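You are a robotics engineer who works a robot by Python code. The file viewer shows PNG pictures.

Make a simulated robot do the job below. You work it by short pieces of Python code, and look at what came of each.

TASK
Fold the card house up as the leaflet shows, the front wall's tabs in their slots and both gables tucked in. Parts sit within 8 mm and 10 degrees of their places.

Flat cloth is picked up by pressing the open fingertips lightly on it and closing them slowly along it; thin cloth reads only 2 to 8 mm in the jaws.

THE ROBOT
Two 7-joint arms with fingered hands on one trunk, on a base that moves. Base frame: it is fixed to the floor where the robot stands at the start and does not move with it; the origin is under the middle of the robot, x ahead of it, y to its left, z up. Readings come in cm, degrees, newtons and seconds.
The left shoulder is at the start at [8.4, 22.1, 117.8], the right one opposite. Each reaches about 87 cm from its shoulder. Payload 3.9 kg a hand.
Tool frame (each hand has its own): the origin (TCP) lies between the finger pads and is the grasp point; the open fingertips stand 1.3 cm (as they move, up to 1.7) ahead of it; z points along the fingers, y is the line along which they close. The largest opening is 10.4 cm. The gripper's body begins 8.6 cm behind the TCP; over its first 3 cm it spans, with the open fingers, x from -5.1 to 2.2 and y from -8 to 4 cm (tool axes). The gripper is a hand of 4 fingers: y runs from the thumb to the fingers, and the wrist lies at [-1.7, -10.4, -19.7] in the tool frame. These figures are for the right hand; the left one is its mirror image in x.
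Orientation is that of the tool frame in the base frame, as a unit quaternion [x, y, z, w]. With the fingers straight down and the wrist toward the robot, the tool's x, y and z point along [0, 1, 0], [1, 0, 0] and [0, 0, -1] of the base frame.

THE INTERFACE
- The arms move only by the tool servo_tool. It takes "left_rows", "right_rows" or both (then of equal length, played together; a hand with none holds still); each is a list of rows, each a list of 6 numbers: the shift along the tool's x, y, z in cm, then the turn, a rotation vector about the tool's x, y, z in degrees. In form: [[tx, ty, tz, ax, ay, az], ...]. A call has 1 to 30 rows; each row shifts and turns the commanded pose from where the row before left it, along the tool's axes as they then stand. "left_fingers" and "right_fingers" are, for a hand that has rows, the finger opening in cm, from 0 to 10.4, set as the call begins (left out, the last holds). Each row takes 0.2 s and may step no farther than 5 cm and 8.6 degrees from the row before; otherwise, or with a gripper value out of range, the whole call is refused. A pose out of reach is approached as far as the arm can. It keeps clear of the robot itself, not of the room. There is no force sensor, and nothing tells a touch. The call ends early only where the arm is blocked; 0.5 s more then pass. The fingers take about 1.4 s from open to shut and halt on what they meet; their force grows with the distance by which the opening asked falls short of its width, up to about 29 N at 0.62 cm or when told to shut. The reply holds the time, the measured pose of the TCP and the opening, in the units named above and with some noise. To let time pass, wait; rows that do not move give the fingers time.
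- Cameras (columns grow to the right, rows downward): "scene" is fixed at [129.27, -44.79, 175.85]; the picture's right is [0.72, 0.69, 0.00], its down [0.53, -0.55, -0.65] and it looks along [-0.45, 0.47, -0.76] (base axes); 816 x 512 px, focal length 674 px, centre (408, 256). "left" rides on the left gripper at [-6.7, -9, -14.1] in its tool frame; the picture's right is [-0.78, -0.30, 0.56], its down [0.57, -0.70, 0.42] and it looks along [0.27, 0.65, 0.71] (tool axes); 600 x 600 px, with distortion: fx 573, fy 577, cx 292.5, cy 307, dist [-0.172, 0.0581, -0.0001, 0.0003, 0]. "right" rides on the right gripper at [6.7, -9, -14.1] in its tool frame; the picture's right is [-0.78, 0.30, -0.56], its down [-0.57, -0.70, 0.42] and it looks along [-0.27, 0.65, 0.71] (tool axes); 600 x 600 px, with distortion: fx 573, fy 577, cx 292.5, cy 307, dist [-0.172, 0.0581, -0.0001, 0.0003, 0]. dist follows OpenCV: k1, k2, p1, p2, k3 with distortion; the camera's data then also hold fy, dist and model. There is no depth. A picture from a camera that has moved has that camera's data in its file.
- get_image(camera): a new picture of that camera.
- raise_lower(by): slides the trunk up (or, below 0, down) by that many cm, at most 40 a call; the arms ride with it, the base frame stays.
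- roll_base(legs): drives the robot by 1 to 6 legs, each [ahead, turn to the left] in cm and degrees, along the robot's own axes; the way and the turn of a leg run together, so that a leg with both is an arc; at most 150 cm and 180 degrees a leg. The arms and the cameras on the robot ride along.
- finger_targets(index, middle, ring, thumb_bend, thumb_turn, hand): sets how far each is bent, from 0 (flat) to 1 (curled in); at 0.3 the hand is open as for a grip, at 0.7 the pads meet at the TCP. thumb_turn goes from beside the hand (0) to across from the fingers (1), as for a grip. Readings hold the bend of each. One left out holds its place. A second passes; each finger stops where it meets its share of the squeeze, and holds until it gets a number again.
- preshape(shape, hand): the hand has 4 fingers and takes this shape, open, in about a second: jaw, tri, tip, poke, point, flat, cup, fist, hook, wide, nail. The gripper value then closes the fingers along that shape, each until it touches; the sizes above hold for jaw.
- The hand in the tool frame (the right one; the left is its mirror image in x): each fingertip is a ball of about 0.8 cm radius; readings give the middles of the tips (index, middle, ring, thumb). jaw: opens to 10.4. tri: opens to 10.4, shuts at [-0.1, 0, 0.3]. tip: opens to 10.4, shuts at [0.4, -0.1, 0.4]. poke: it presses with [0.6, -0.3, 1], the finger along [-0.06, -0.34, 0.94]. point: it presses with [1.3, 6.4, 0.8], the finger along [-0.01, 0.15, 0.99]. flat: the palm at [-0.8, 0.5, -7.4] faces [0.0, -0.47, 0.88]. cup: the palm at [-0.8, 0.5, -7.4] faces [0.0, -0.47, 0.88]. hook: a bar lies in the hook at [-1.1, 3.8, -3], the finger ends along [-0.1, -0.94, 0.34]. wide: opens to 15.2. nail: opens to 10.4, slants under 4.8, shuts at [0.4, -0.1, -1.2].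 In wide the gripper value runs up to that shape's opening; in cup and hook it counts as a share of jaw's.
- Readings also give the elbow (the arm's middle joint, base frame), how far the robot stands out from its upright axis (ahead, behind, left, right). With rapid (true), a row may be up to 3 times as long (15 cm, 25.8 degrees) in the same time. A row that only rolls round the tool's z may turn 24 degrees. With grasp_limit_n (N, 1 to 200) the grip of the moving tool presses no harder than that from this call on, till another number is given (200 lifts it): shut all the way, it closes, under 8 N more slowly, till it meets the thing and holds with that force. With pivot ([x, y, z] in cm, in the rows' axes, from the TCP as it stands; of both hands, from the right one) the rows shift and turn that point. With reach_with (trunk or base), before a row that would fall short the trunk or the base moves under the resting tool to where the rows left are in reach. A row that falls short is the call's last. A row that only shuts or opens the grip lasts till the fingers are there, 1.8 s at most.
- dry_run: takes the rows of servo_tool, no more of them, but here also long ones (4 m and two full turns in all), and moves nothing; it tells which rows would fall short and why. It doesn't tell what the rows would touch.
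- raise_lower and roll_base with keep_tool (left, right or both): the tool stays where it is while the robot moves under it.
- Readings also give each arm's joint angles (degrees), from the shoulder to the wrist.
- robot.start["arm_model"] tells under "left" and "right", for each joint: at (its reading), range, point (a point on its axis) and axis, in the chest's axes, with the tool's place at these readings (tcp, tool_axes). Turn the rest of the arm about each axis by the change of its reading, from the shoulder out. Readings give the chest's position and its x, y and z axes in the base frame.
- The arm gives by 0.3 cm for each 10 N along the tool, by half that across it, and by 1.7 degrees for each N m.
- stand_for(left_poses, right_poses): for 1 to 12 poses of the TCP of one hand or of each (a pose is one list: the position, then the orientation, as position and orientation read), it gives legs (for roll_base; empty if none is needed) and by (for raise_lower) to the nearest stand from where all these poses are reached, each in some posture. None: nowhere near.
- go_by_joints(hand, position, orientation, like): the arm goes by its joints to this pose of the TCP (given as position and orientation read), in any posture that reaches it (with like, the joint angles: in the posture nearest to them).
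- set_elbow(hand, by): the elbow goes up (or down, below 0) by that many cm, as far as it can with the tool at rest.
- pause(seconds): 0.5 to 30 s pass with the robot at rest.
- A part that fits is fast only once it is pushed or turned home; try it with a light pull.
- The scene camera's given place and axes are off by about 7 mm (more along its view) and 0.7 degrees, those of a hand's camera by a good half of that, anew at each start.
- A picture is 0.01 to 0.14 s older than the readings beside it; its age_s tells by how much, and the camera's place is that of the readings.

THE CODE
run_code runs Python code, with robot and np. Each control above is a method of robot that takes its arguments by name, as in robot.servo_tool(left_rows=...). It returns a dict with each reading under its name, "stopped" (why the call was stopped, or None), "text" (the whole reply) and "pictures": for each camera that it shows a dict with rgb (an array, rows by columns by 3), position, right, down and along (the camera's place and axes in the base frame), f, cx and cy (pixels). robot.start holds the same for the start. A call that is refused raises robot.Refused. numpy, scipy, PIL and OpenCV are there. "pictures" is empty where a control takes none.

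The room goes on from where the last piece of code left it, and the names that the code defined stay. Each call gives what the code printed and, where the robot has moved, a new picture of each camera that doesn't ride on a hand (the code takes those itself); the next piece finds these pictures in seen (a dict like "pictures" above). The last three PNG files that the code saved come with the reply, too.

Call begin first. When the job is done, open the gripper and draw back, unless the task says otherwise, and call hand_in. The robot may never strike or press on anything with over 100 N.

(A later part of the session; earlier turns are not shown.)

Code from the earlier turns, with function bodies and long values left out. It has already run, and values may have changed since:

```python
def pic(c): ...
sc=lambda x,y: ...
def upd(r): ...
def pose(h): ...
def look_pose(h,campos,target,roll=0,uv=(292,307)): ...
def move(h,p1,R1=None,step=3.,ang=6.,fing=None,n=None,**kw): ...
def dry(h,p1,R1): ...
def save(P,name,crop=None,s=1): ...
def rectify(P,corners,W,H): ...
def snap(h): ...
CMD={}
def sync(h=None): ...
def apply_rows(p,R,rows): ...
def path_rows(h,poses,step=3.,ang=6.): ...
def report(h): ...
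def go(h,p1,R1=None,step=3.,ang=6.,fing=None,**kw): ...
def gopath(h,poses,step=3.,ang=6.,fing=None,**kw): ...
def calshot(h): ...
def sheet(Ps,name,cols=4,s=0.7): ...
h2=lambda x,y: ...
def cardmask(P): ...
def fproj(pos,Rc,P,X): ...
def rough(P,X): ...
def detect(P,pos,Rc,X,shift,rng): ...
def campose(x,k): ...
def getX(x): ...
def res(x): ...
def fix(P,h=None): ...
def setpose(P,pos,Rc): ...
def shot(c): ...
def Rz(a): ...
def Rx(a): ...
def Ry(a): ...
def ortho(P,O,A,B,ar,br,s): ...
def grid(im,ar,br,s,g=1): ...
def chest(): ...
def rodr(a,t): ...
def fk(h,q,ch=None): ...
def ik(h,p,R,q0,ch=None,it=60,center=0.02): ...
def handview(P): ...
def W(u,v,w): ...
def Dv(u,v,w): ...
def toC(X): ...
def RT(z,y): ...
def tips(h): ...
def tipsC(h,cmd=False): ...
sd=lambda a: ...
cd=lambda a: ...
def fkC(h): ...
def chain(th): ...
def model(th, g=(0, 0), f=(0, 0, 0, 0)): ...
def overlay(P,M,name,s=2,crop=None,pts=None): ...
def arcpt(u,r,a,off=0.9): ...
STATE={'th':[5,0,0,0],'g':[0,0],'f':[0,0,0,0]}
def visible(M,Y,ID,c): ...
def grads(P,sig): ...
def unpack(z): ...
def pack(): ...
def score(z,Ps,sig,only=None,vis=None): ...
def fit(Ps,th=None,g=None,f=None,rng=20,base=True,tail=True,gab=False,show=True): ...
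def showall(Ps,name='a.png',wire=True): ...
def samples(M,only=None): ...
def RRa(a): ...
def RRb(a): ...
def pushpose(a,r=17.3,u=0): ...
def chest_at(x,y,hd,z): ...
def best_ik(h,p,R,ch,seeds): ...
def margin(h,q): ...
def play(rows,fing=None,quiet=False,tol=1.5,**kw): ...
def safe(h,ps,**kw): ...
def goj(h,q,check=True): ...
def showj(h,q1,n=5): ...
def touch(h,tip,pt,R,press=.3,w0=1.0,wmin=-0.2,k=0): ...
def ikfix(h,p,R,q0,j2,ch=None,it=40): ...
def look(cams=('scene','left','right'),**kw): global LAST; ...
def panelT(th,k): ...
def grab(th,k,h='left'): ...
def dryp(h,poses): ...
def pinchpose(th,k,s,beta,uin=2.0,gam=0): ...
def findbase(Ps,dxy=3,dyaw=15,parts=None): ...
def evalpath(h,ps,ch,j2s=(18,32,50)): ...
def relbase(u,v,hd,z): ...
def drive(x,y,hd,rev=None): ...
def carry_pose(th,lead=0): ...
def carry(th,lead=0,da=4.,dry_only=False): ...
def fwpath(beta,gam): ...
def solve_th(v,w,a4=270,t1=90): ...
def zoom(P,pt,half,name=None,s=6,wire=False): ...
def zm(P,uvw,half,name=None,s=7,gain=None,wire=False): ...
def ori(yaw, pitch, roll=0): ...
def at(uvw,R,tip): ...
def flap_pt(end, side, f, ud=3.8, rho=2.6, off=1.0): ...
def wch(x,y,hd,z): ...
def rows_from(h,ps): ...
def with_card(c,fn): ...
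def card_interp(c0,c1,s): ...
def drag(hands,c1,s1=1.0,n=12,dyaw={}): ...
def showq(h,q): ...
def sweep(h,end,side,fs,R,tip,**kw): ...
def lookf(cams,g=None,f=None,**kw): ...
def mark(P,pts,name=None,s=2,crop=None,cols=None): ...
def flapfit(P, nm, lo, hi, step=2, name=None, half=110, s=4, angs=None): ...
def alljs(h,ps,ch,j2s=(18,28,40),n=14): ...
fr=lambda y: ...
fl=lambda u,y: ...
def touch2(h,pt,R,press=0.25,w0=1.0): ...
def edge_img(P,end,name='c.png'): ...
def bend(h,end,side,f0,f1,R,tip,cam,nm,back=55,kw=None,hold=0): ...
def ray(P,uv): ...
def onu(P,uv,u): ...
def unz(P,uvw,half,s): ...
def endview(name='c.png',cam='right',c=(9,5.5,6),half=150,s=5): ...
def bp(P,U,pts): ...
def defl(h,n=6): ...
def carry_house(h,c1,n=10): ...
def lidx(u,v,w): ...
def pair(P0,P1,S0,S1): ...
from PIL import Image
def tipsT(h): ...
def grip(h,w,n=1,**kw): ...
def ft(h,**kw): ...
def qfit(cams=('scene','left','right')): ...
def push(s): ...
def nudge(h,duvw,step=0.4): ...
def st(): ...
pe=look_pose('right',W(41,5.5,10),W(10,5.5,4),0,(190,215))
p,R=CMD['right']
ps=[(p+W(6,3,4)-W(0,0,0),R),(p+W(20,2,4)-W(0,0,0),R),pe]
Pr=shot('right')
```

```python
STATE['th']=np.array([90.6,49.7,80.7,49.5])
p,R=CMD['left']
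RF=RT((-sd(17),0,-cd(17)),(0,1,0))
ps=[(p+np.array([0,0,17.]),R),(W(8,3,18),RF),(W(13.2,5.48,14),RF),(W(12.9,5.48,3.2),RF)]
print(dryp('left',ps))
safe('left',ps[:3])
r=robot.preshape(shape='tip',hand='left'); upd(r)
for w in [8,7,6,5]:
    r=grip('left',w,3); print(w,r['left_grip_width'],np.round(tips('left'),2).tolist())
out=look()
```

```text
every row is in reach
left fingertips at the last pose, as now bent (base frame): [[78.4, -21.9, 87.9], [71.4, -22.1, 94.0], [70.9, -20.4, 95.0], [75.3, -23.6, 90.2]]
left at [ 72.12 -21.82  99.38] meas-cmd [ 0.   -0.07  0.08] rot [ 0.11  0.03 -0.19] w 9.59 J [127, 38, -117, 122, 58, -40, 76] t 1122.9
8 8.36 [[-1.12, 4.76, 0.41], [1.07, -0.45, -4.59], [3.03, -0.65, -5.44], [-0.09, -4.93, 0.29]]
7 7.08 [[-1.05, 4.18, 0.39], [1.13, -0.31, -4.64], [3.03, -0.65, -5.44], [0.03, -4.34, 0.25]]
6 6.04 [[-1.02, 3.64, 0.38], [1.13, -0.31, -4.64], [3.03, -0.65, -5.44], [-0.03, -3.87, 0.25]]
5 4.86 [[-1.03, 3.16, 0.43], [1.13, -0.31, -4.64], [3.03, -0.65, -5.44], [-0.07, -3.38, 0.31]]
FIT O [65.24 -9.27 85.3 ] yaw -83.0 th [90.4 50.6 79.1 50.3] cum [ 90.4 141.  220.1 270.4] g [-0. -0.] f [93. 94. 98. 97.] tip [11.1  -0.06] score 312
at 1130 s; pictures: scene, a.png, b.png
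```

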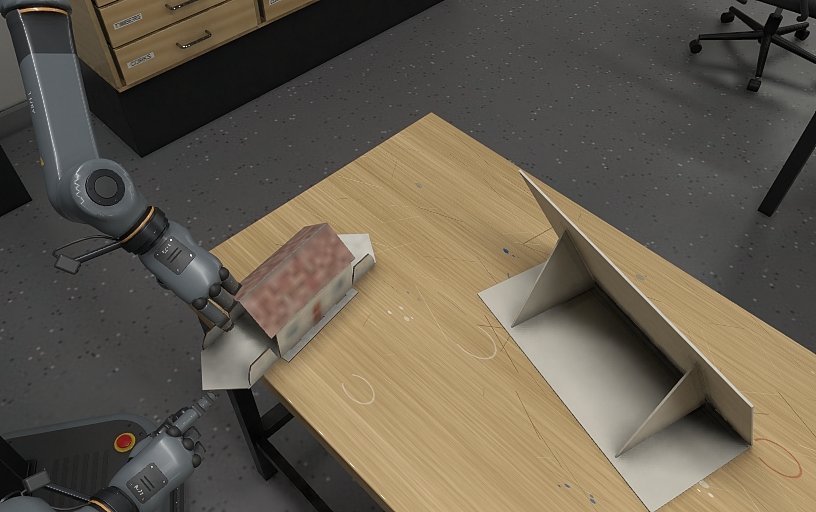

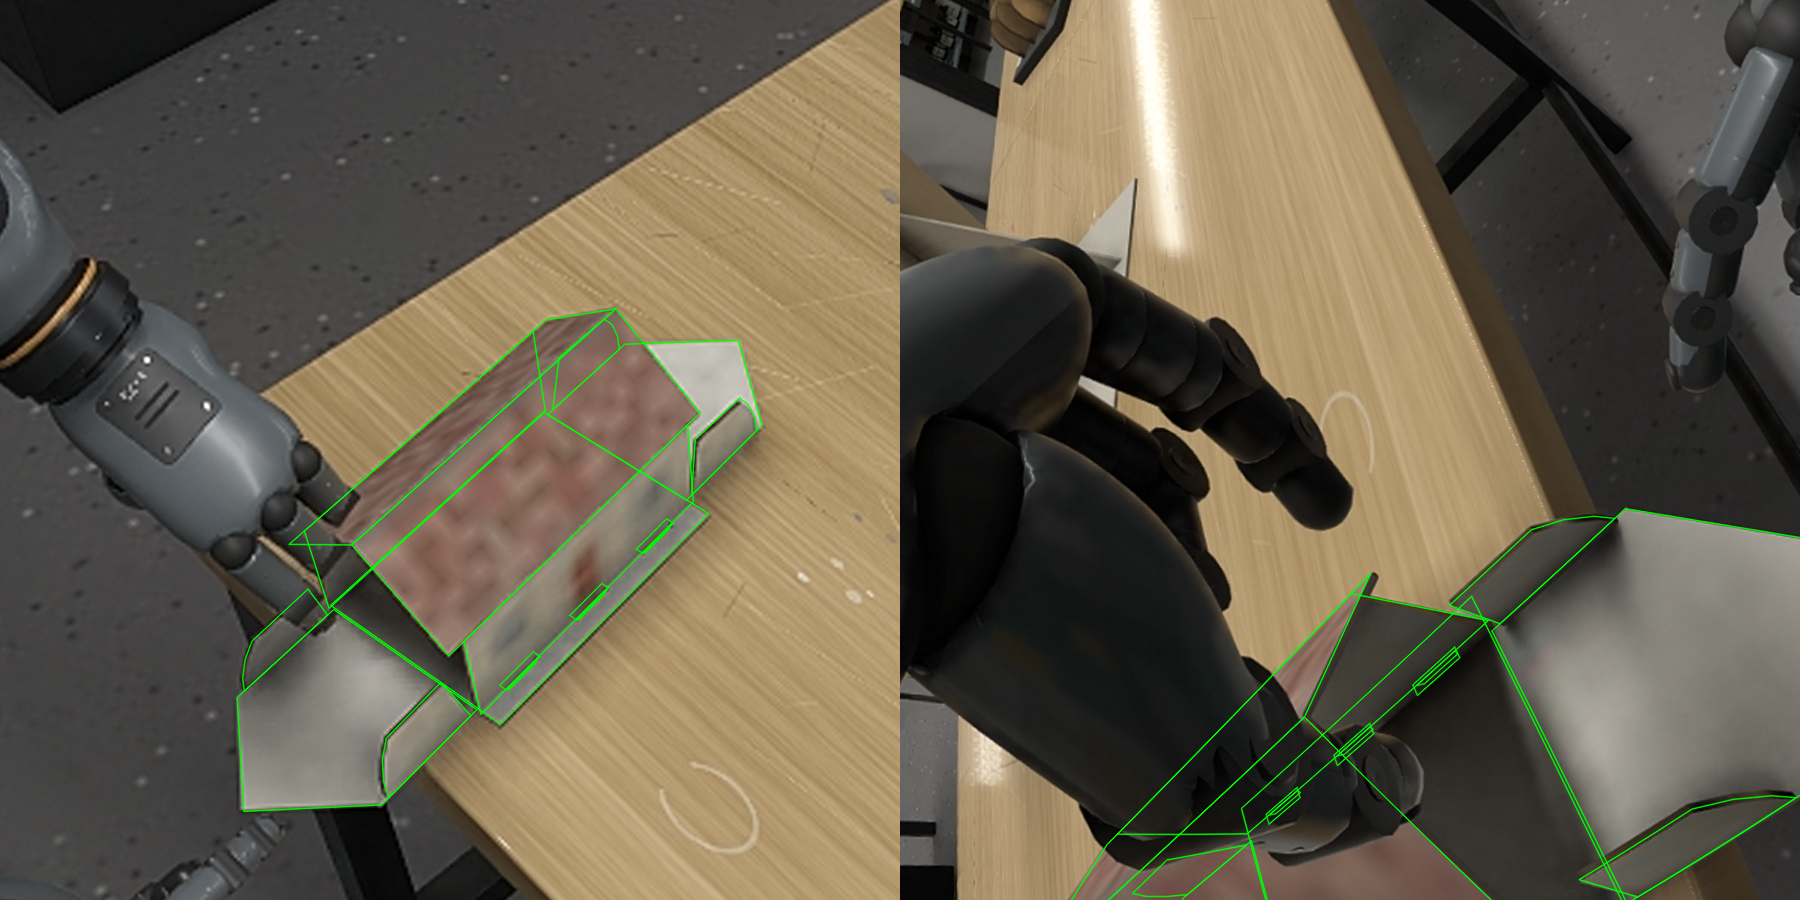

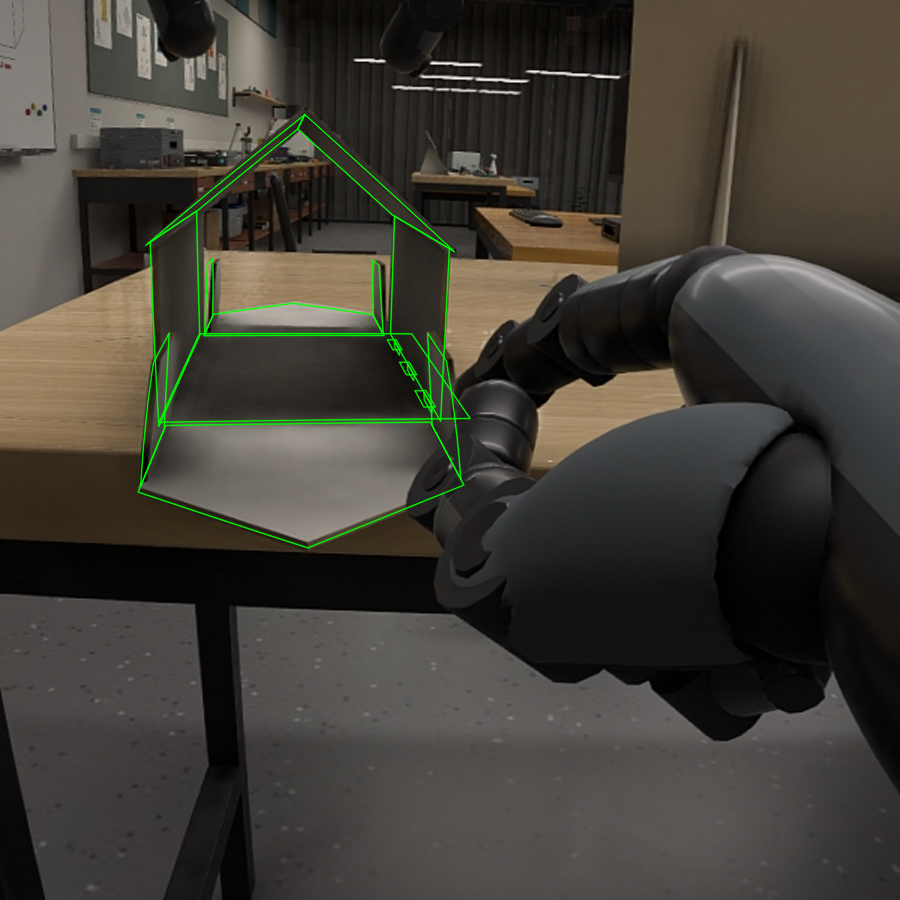

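```python
RF=RT((-sd(30),0,-cd(30)),(0,1,0))
ps=[(W(17,5.55,11),RF),(W(12.3,5.55,3.0),RF)]
t=dryp('left',ps); print(t)
if t.startswith('every'):
    gopath('left',ps,step=1.5)
    print(np.round(tipsC('left'),2).tolist())
    P,U=endview(c=(13,5.5,3),half=150,s=5)
    zm(shot('scene'),(11,5.5,4),70,'s.png',s=7)
```

```text
every row is in reach
left fingertips at the last pose, as now bent (base frame): [[75.3, -21.0, 87.3], [72.0, -22.1, 92.7], [71.5, -20.9, 94.4], [68.8, -21.0, 87.9]]
left at [ 72.14 -20.82  88.22] meas-cmd [-0.11 -0.01 -0.08] rot [0.04 0.3  0.04] w 4.86 J [117, 22, -125, 115, 37, -52, 91] t 1132.3
[[12.98, 8.6, 2.02], [13.65, 5.16, 7.5], [12.41, 4.83, 9.15], [12.21, 2.06, 2.63]]
at 1132 s; pictures: scene, c.png, s.png
```

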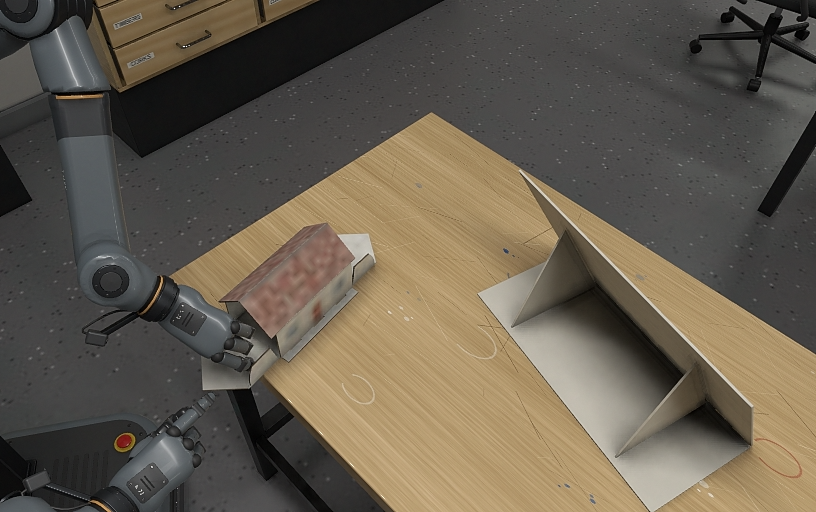

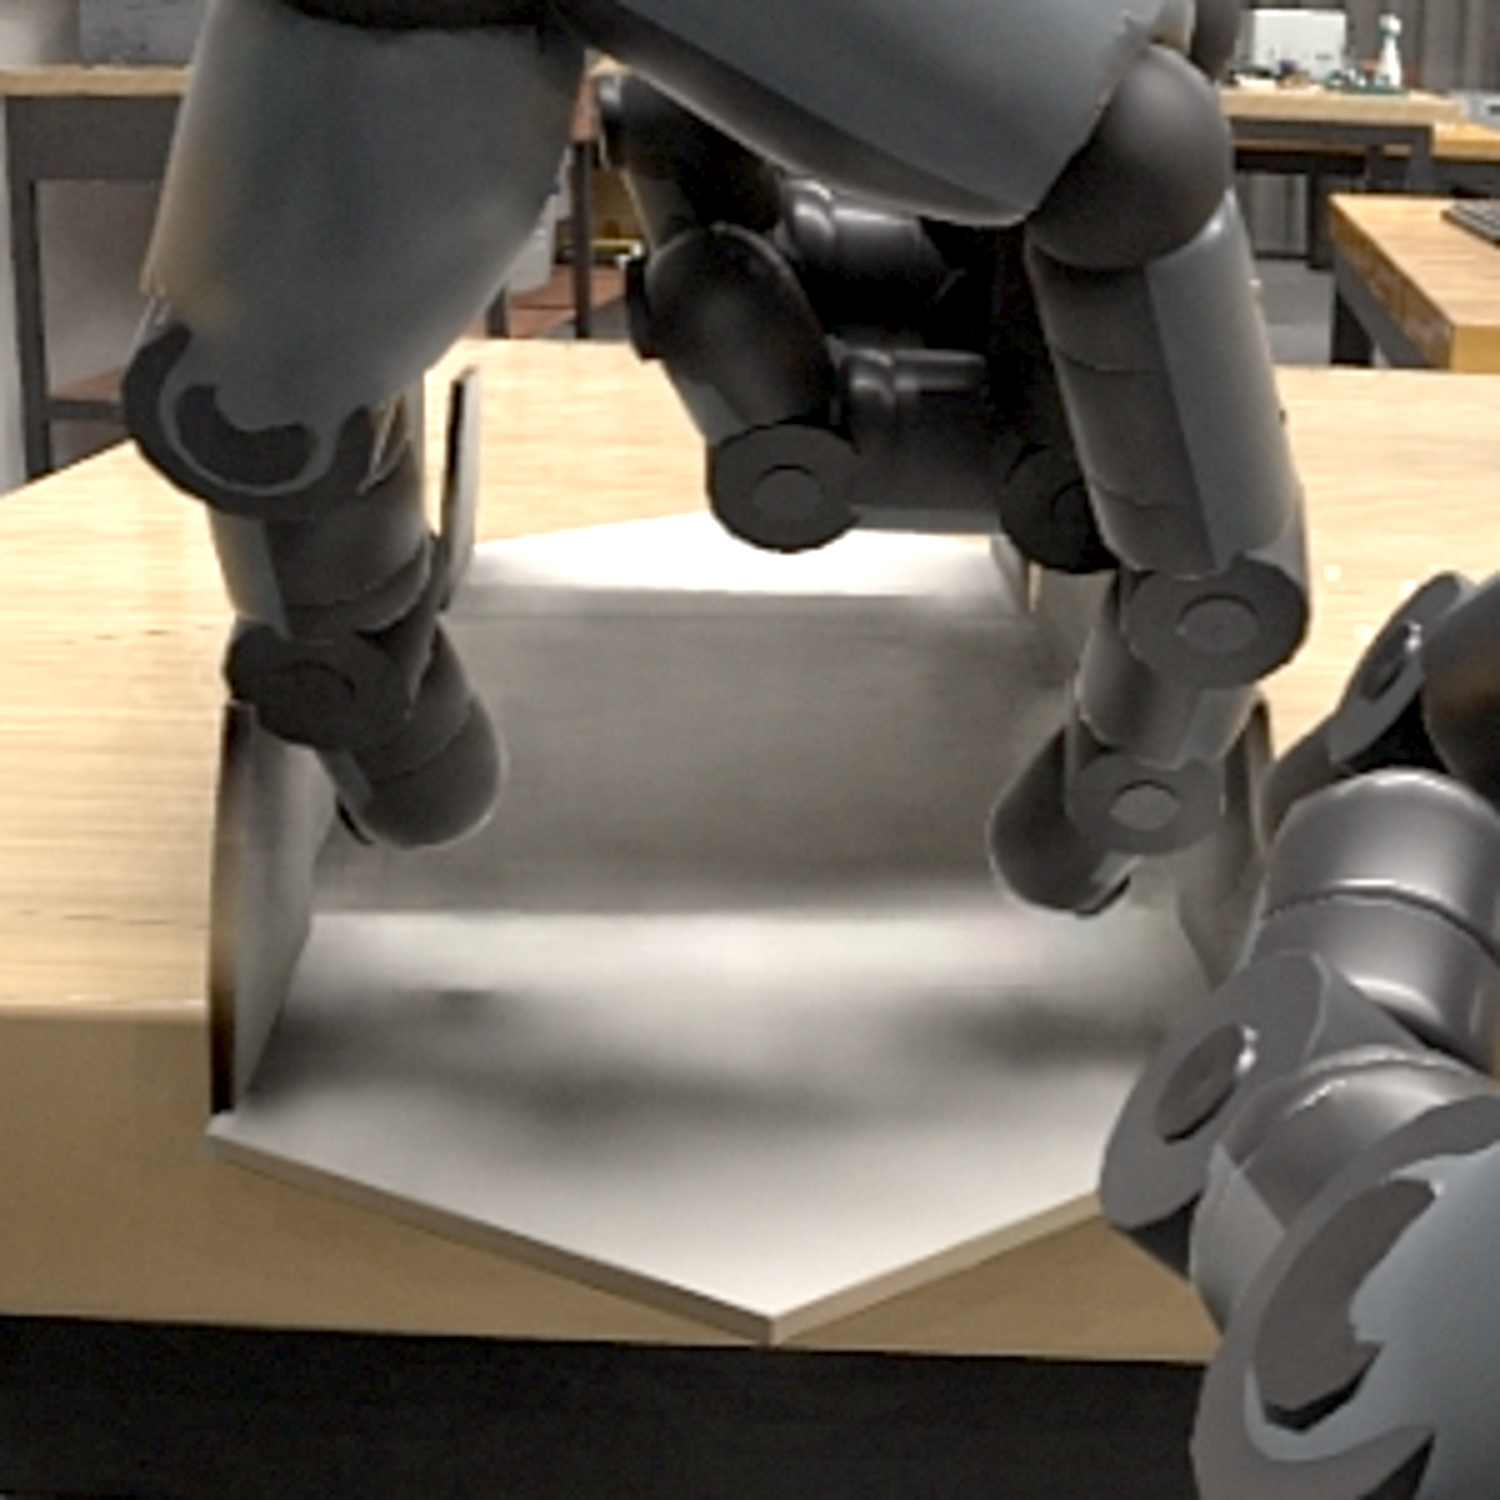

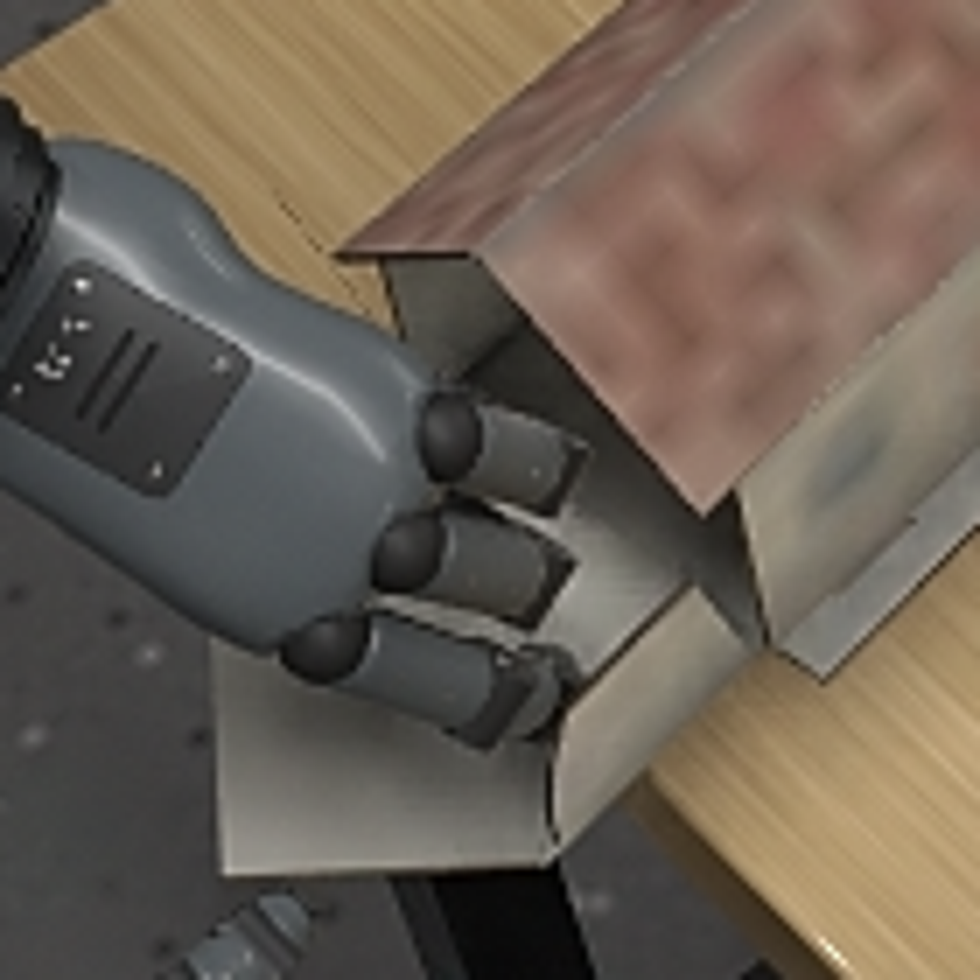

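```python
pe=look_pose('right',W(43,5.5,9),W(12,5.5,3),0,(160,215))
safe('right',[pe])
go('left',W(11.9,5.6,3.2),RF,step=1)
def two(names,ims,name='c.png'):
    Image.fromarray(np.hstack([np.array(Image.open(n).convert('RGB')) for n in names])).save(name)
P,U=endview('a.png',c=(13,5.5,2.5),half=120,s=4)
r=grip('left',6.2,3); print(r['left_grip_width'],np.round(tipsC('left'),2).tolist())
P,U=endview('b.png',c=(13,5.5,2.5),half=120,s=4)
two(['a.png','b.png'],None)
```

```text
right at [ 77.95 -35.96  85.3 ] meas-cmd [ 0.01 -0.06  0.17] rot [-0.08  0.06  0.36] w 9.6 J [26, 102, -82, 132, 70, 35, 26] t 1133.0
left at [ 72.11 -20.26  88.28] meas-cmd [-0.14  0.14 -0.22] rot [-0.03  0.21  0.02] w 4.86 J [117, 23, -125, 115, 37, -52, 90] t 1133.6
5.96 [[12.39, 9.23, 2.13], [13.11, 5.2, 7.57], [11.87, 4.87, 9.22], [11.62, 1.57, 2.76]]
at 1135 s; pictures: scene, a.png, b.png, c.png
```

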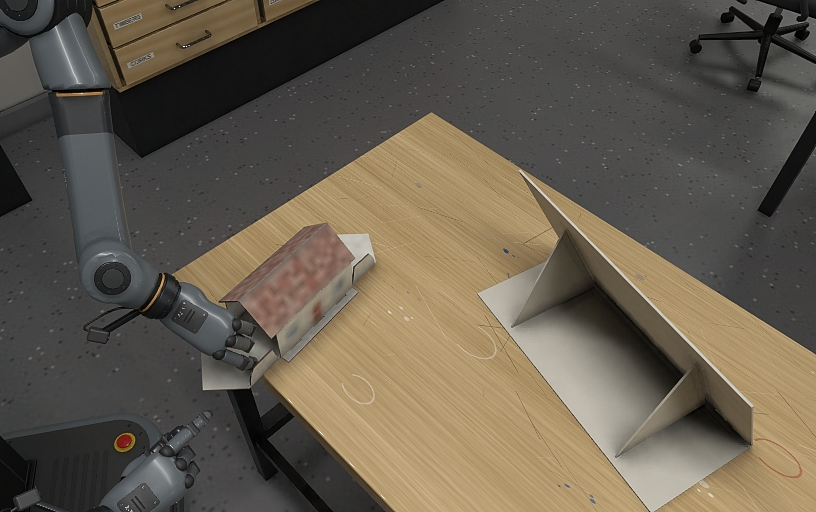

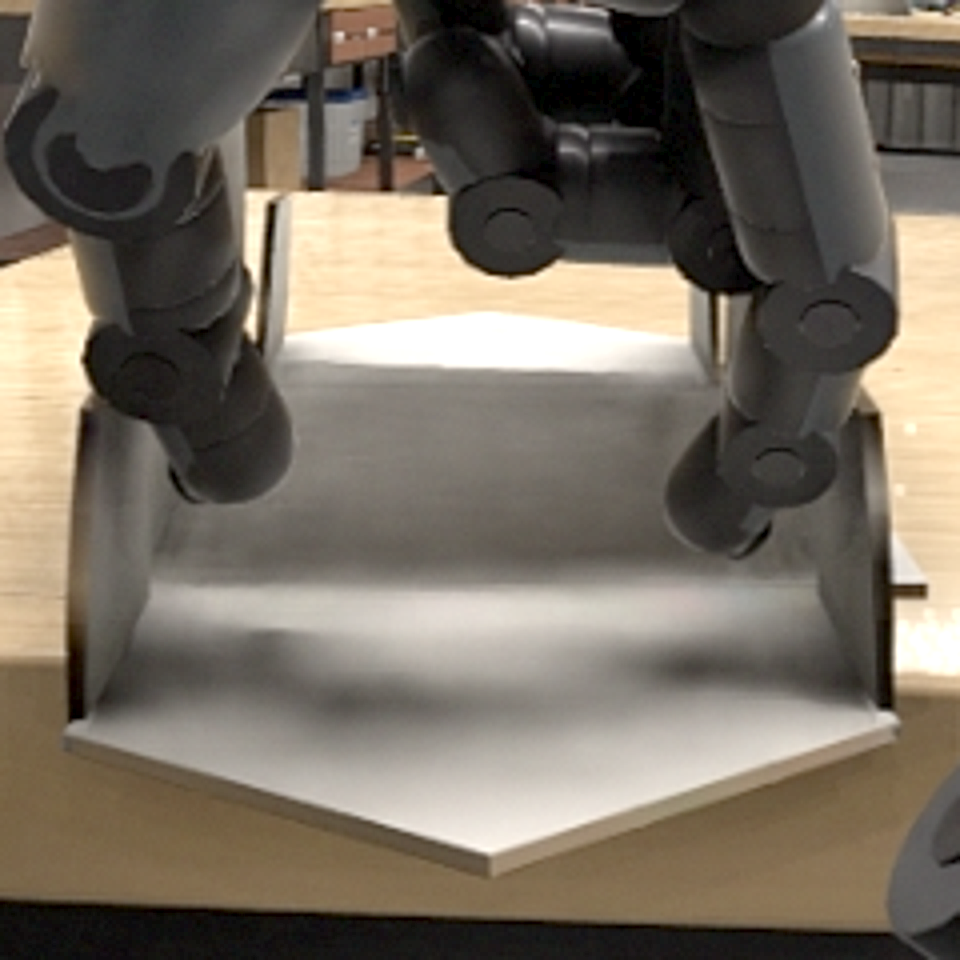

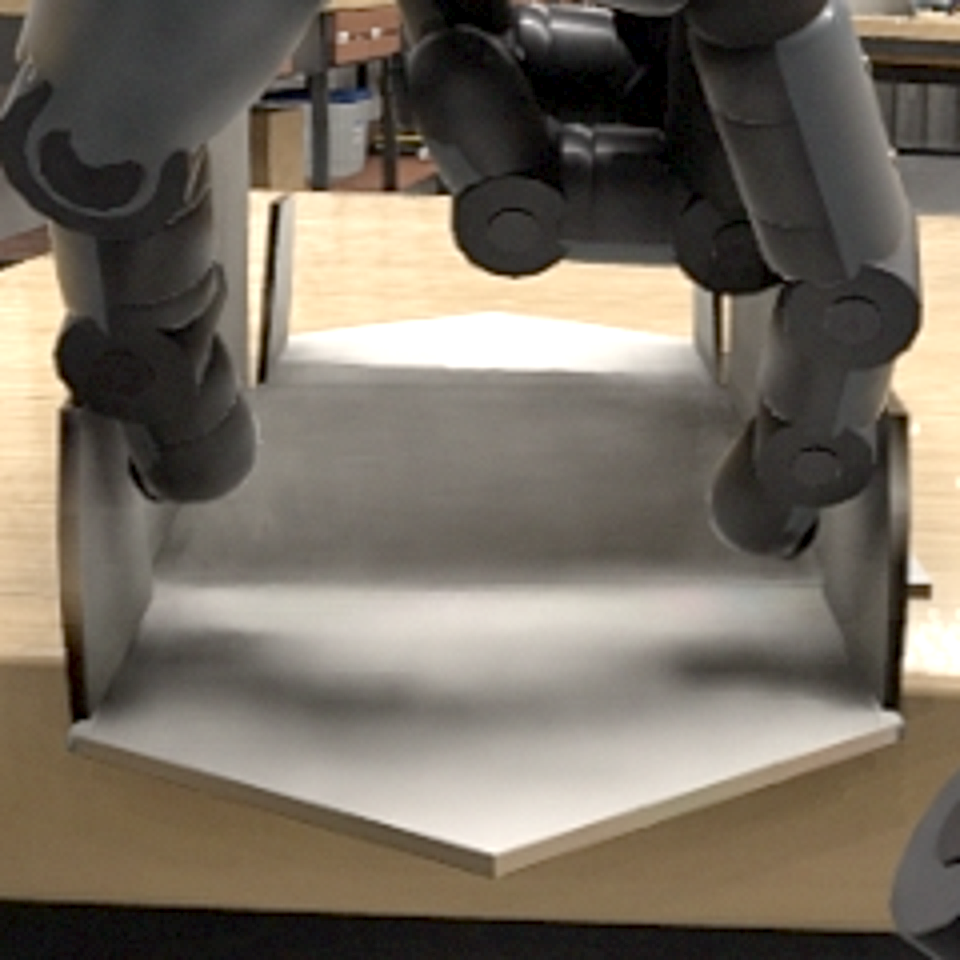

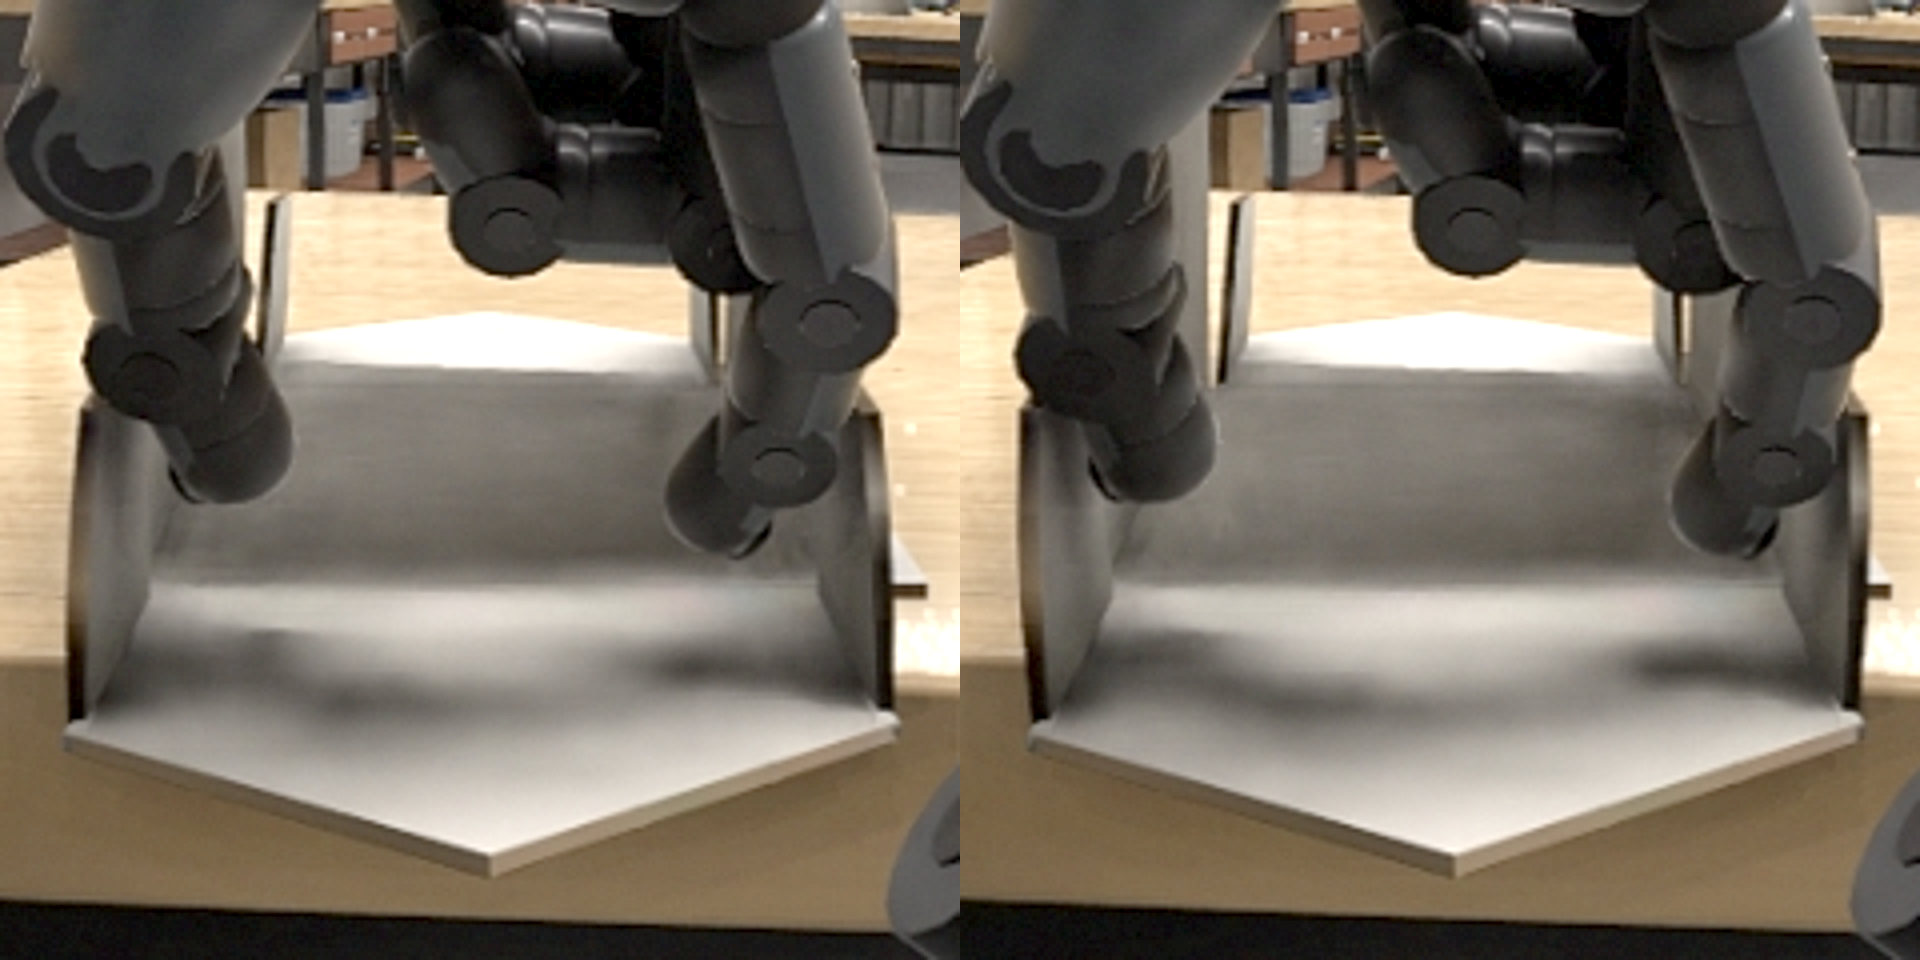

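```python
r=grip('left',6.8,3); print(r['left_grip_width'])
P,U=endview('a.png',c=(13,5.5,2.5),half=120,s=4)
r=grip('left',4.0,3); print(r['left_grip_width'])
P,U=endview('b.png',c=(13,5.5,2.5),half=120,s=4)
two(['a.png','b.png'],None)
import os; os.remove('a.png'); os.remove('b.png')
```

```text
6.77
4.1
at 1137 s; pictures: scene, c.png
```

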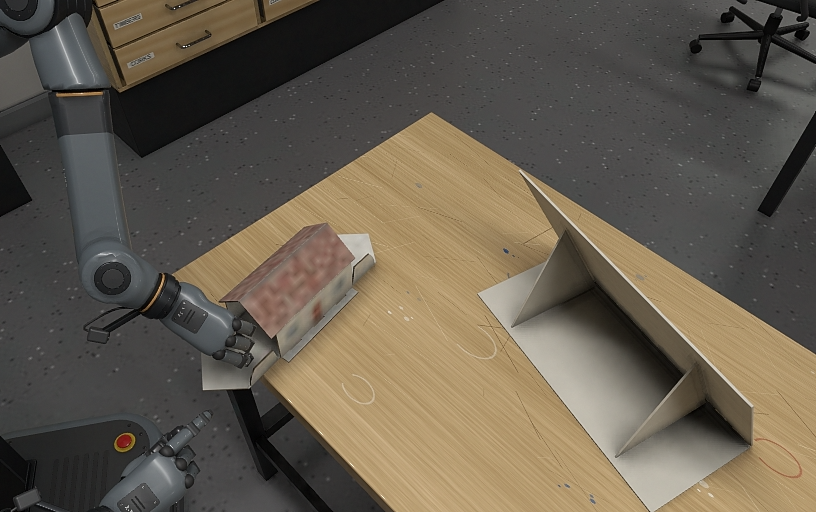

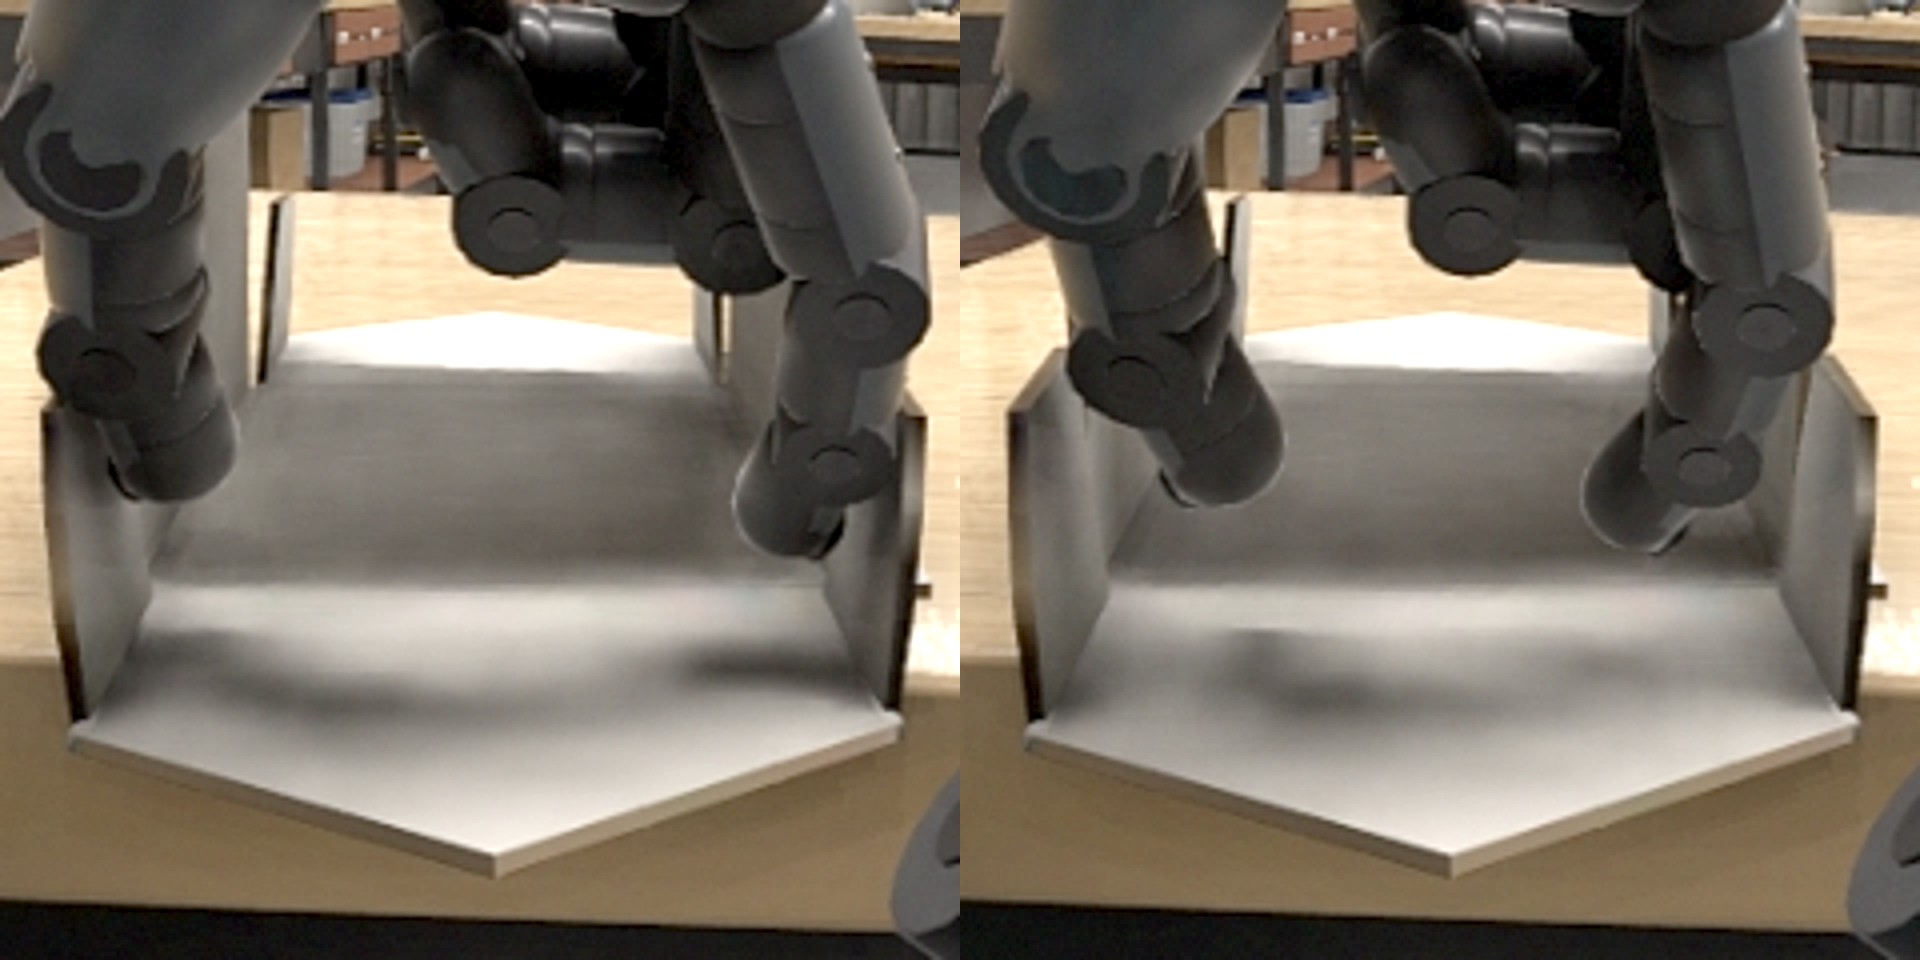

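```python
gopath('left',[(W(17,5.55,11),RF),(W(17,5.55,20),RF)],step=2)
ims=[]
for v,nm in [(0.25,'a.png'),(10.7,'b.png')]:
    pe=look_pose('right',W(40,v,5),W(12,v,3),0,(200,215))
    safe('right',[pe])
    P,U=endview(nm,c=(12,v,3),half=95,s=5)
two(['a.png','b.png'],None); os.remove('a.png'); os.remove('b.png')
```

```text
left at [ 72.82 -25.43 105.08] meas-cmd [ 0.    0.04 -0.22] rot [0.05 0.26 0.2 ] w 3.98 J [138, 32, -111, 122, 68, -52, 73] t 1139.4
right at [ 70.95 -32.55  83.03] meas-cmd [-0.14 -0.04  0.08] rot [ 0.23 -0.12  0.26] w 9.6 J [26, 88, -85, 130, 73, 38, 14] t 1140.6
right at [ 81.37 -31.52  83.2 ] meas-cmd [-0.09 -0.28  0.25] rot [ 0.18 -0.05  0.44] w 9.6 J [32, 88, -86, 113, 57, 43, 39] t 1141.9
at 1142 s; pictures: scene, c.png
```

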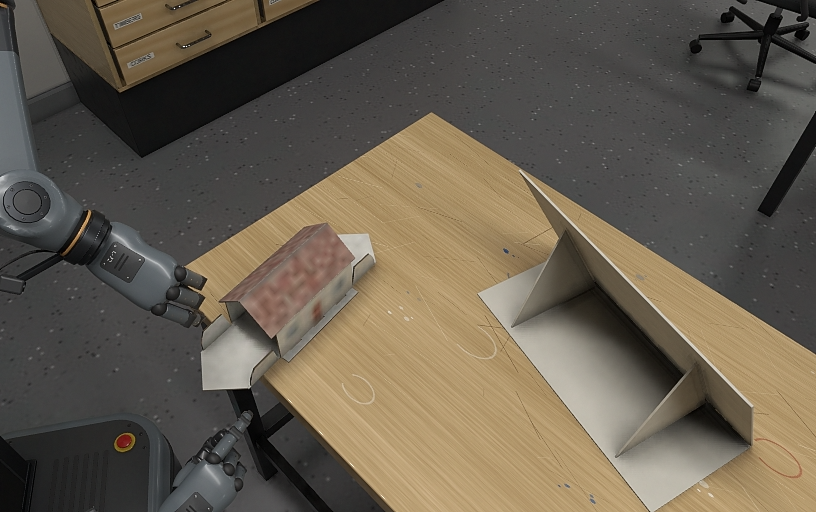

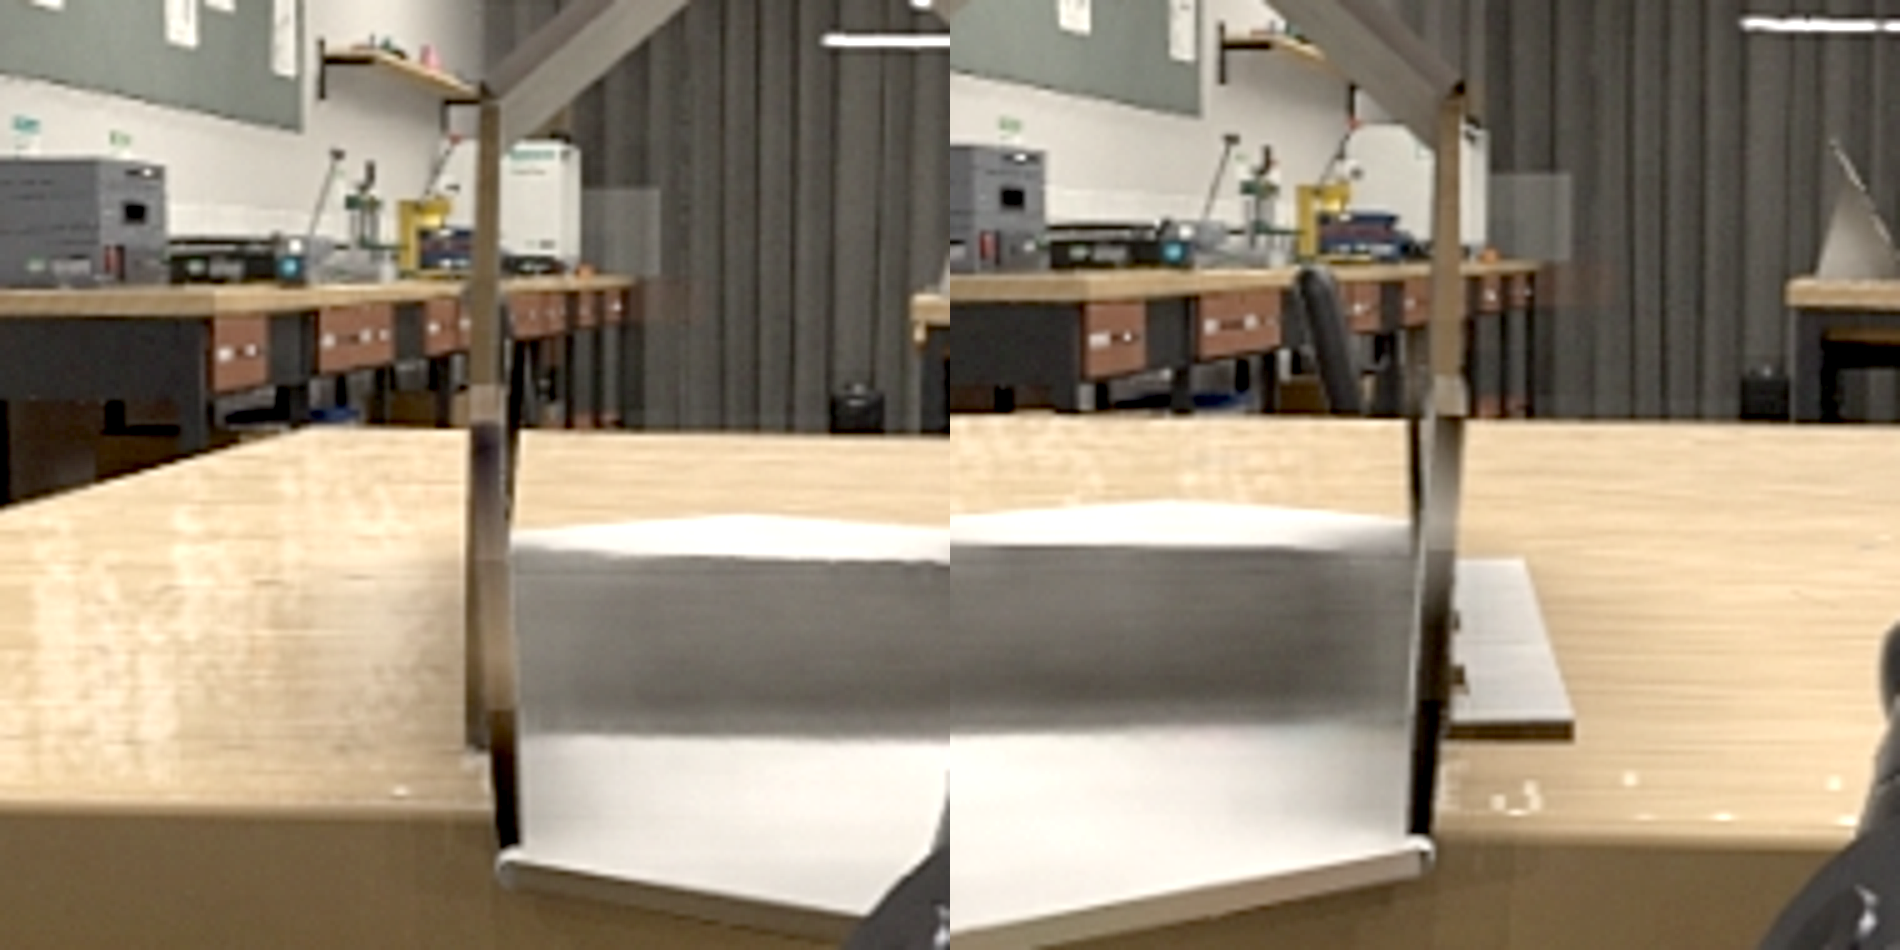

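```python
STATE['f'][2]=86.5; STATE['f'][3]=86.5
pe=look_pose('right',W(43,5.5,9),W(12,5.5,3),0,(160,215))
safe('right',[pe])
r=robot.preshape(shape='wide',hand='left'); upd(r)
r=grip('left',13.0,3)
gopath('left',[(W(17.5,5.6,10.5),RF),(W(13.0,5.6,2.7),RF)],step=1.5)
print(np.round(tipsC('left'),2).tolist())
P,U=endview('a.png',c=(13,5.5,2.5),half=135,s=3)
ft('left',index=0.28,middle=0.305,thumb_bend=0.31)
P,U=endview('b.png',c=(13,5.5,2.5),half=135,s=3)
two(['a.png','b.png'],None); os.remove('a.png'); os.remove('b.png')
```

```text
right at [ 77.87 -36.08  85.21] meas-cmd [-0.07 -0.18  0.08] rot [-0.05  0.01  0.09] w 9.6 J [27, 102, -84, 132, 71, 35, 26] t 1143.0
left at [ 72.3  -21.28  87.7 ] meas-cmd [-0.08  0.21 -0.3 ] rot [0.05 0.26 0.2 ] w 13.07 J [118, 20, -125, 114, 37, -52, 92] t 1148.9
[[14.24, 12.8, 2.11], [11.96, 12.85, 3.27], [9.99, 12.79, 4.73], [13.07, -1.83, 2.83]]
[0.29, 0.3, 0.21, 0.27, 0.97] [[13.79, 11.55, 1.73], [11.67, 11.54, 2.73], [10.07, 12.86, 4.87], [12.94, -0.44, 2.41]]
at 1151 s; pictures: scene, c.png
```

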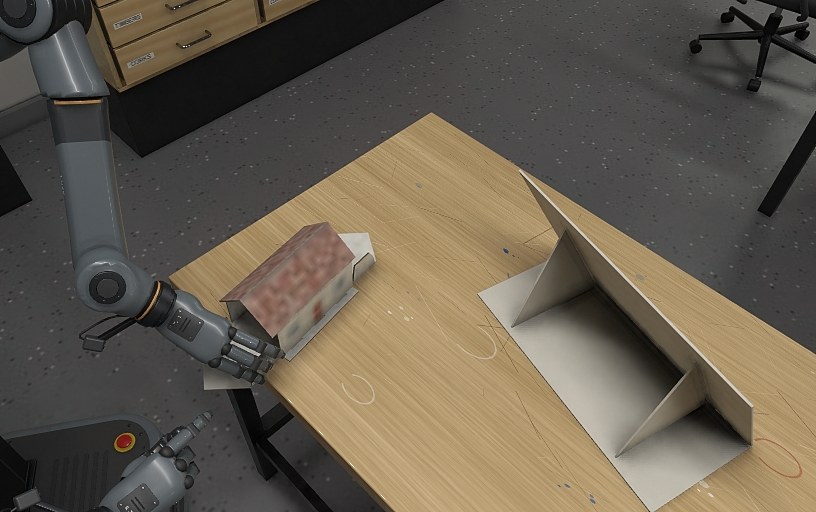

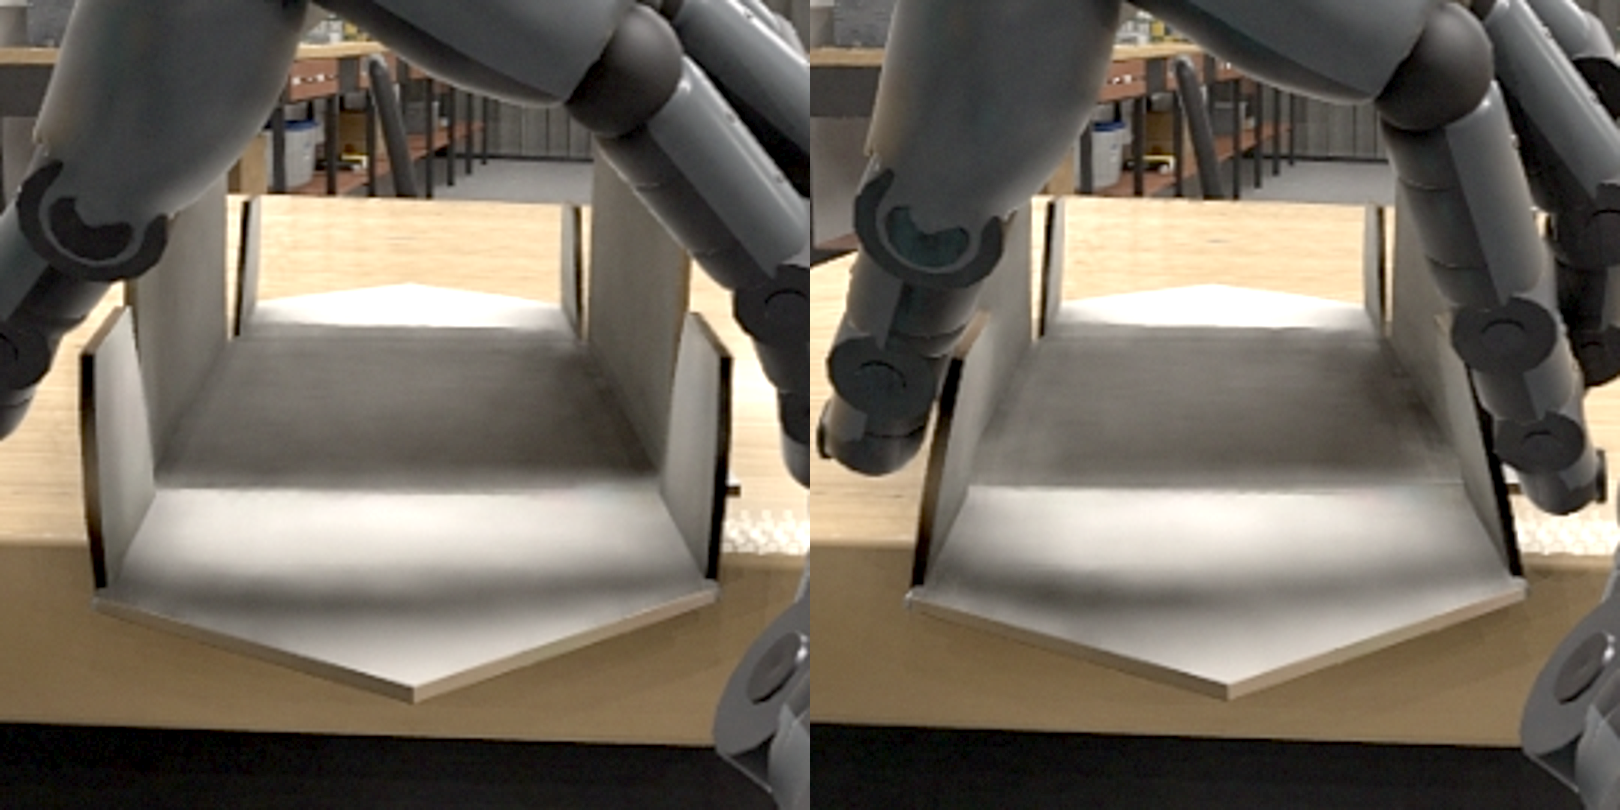

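```python
r=grip('left',13.5,3)
gopath('left',[(W(17.5,5.6,10.5),RF),(W(17,5.55,20),RF)],step=2)
def edgeon():
    for v,nm in [(0.25,'a.png'),(10.7,'b.png')]:
        pe=look_pose('right',W(40,v,5),W(12,v,3),0,(200,215))
        safe('right',[pe])
        P,U=endview(nm,c=(12,v,3),half=95,s=5)
    two(['a.png','b.png'],None); os.remove('a.png'); os.remove('b.png')
edgeon()
```

```text
left at [ 72.78 -25.36 105.25] meas-cmd [-0.04  0.11 -0.05] rot [-0.05  0.19  0.1 ] w 13.54 J [138, 32, -111, 123, 68, -52, 73] t 1155.1
right at [ 71.09 -32.64  82.96] meas-cmd [ 0.   -0.13  0.01] rot [0.07 0.06 0.13] w 9.6 J [26, 89, -85, 130, 74, 38, 14] t 1156.1
right at [ 81.32 -31.25  82.85] meas-cmd [-0.14 -0.01 -0.1 ] rot [ 0.18 -0.05  0.44] w 9.6 J [36, 88, -91, 113, 59, 43, 38] t 1157.4
at 1157 s; pictures: scene, c.png
```

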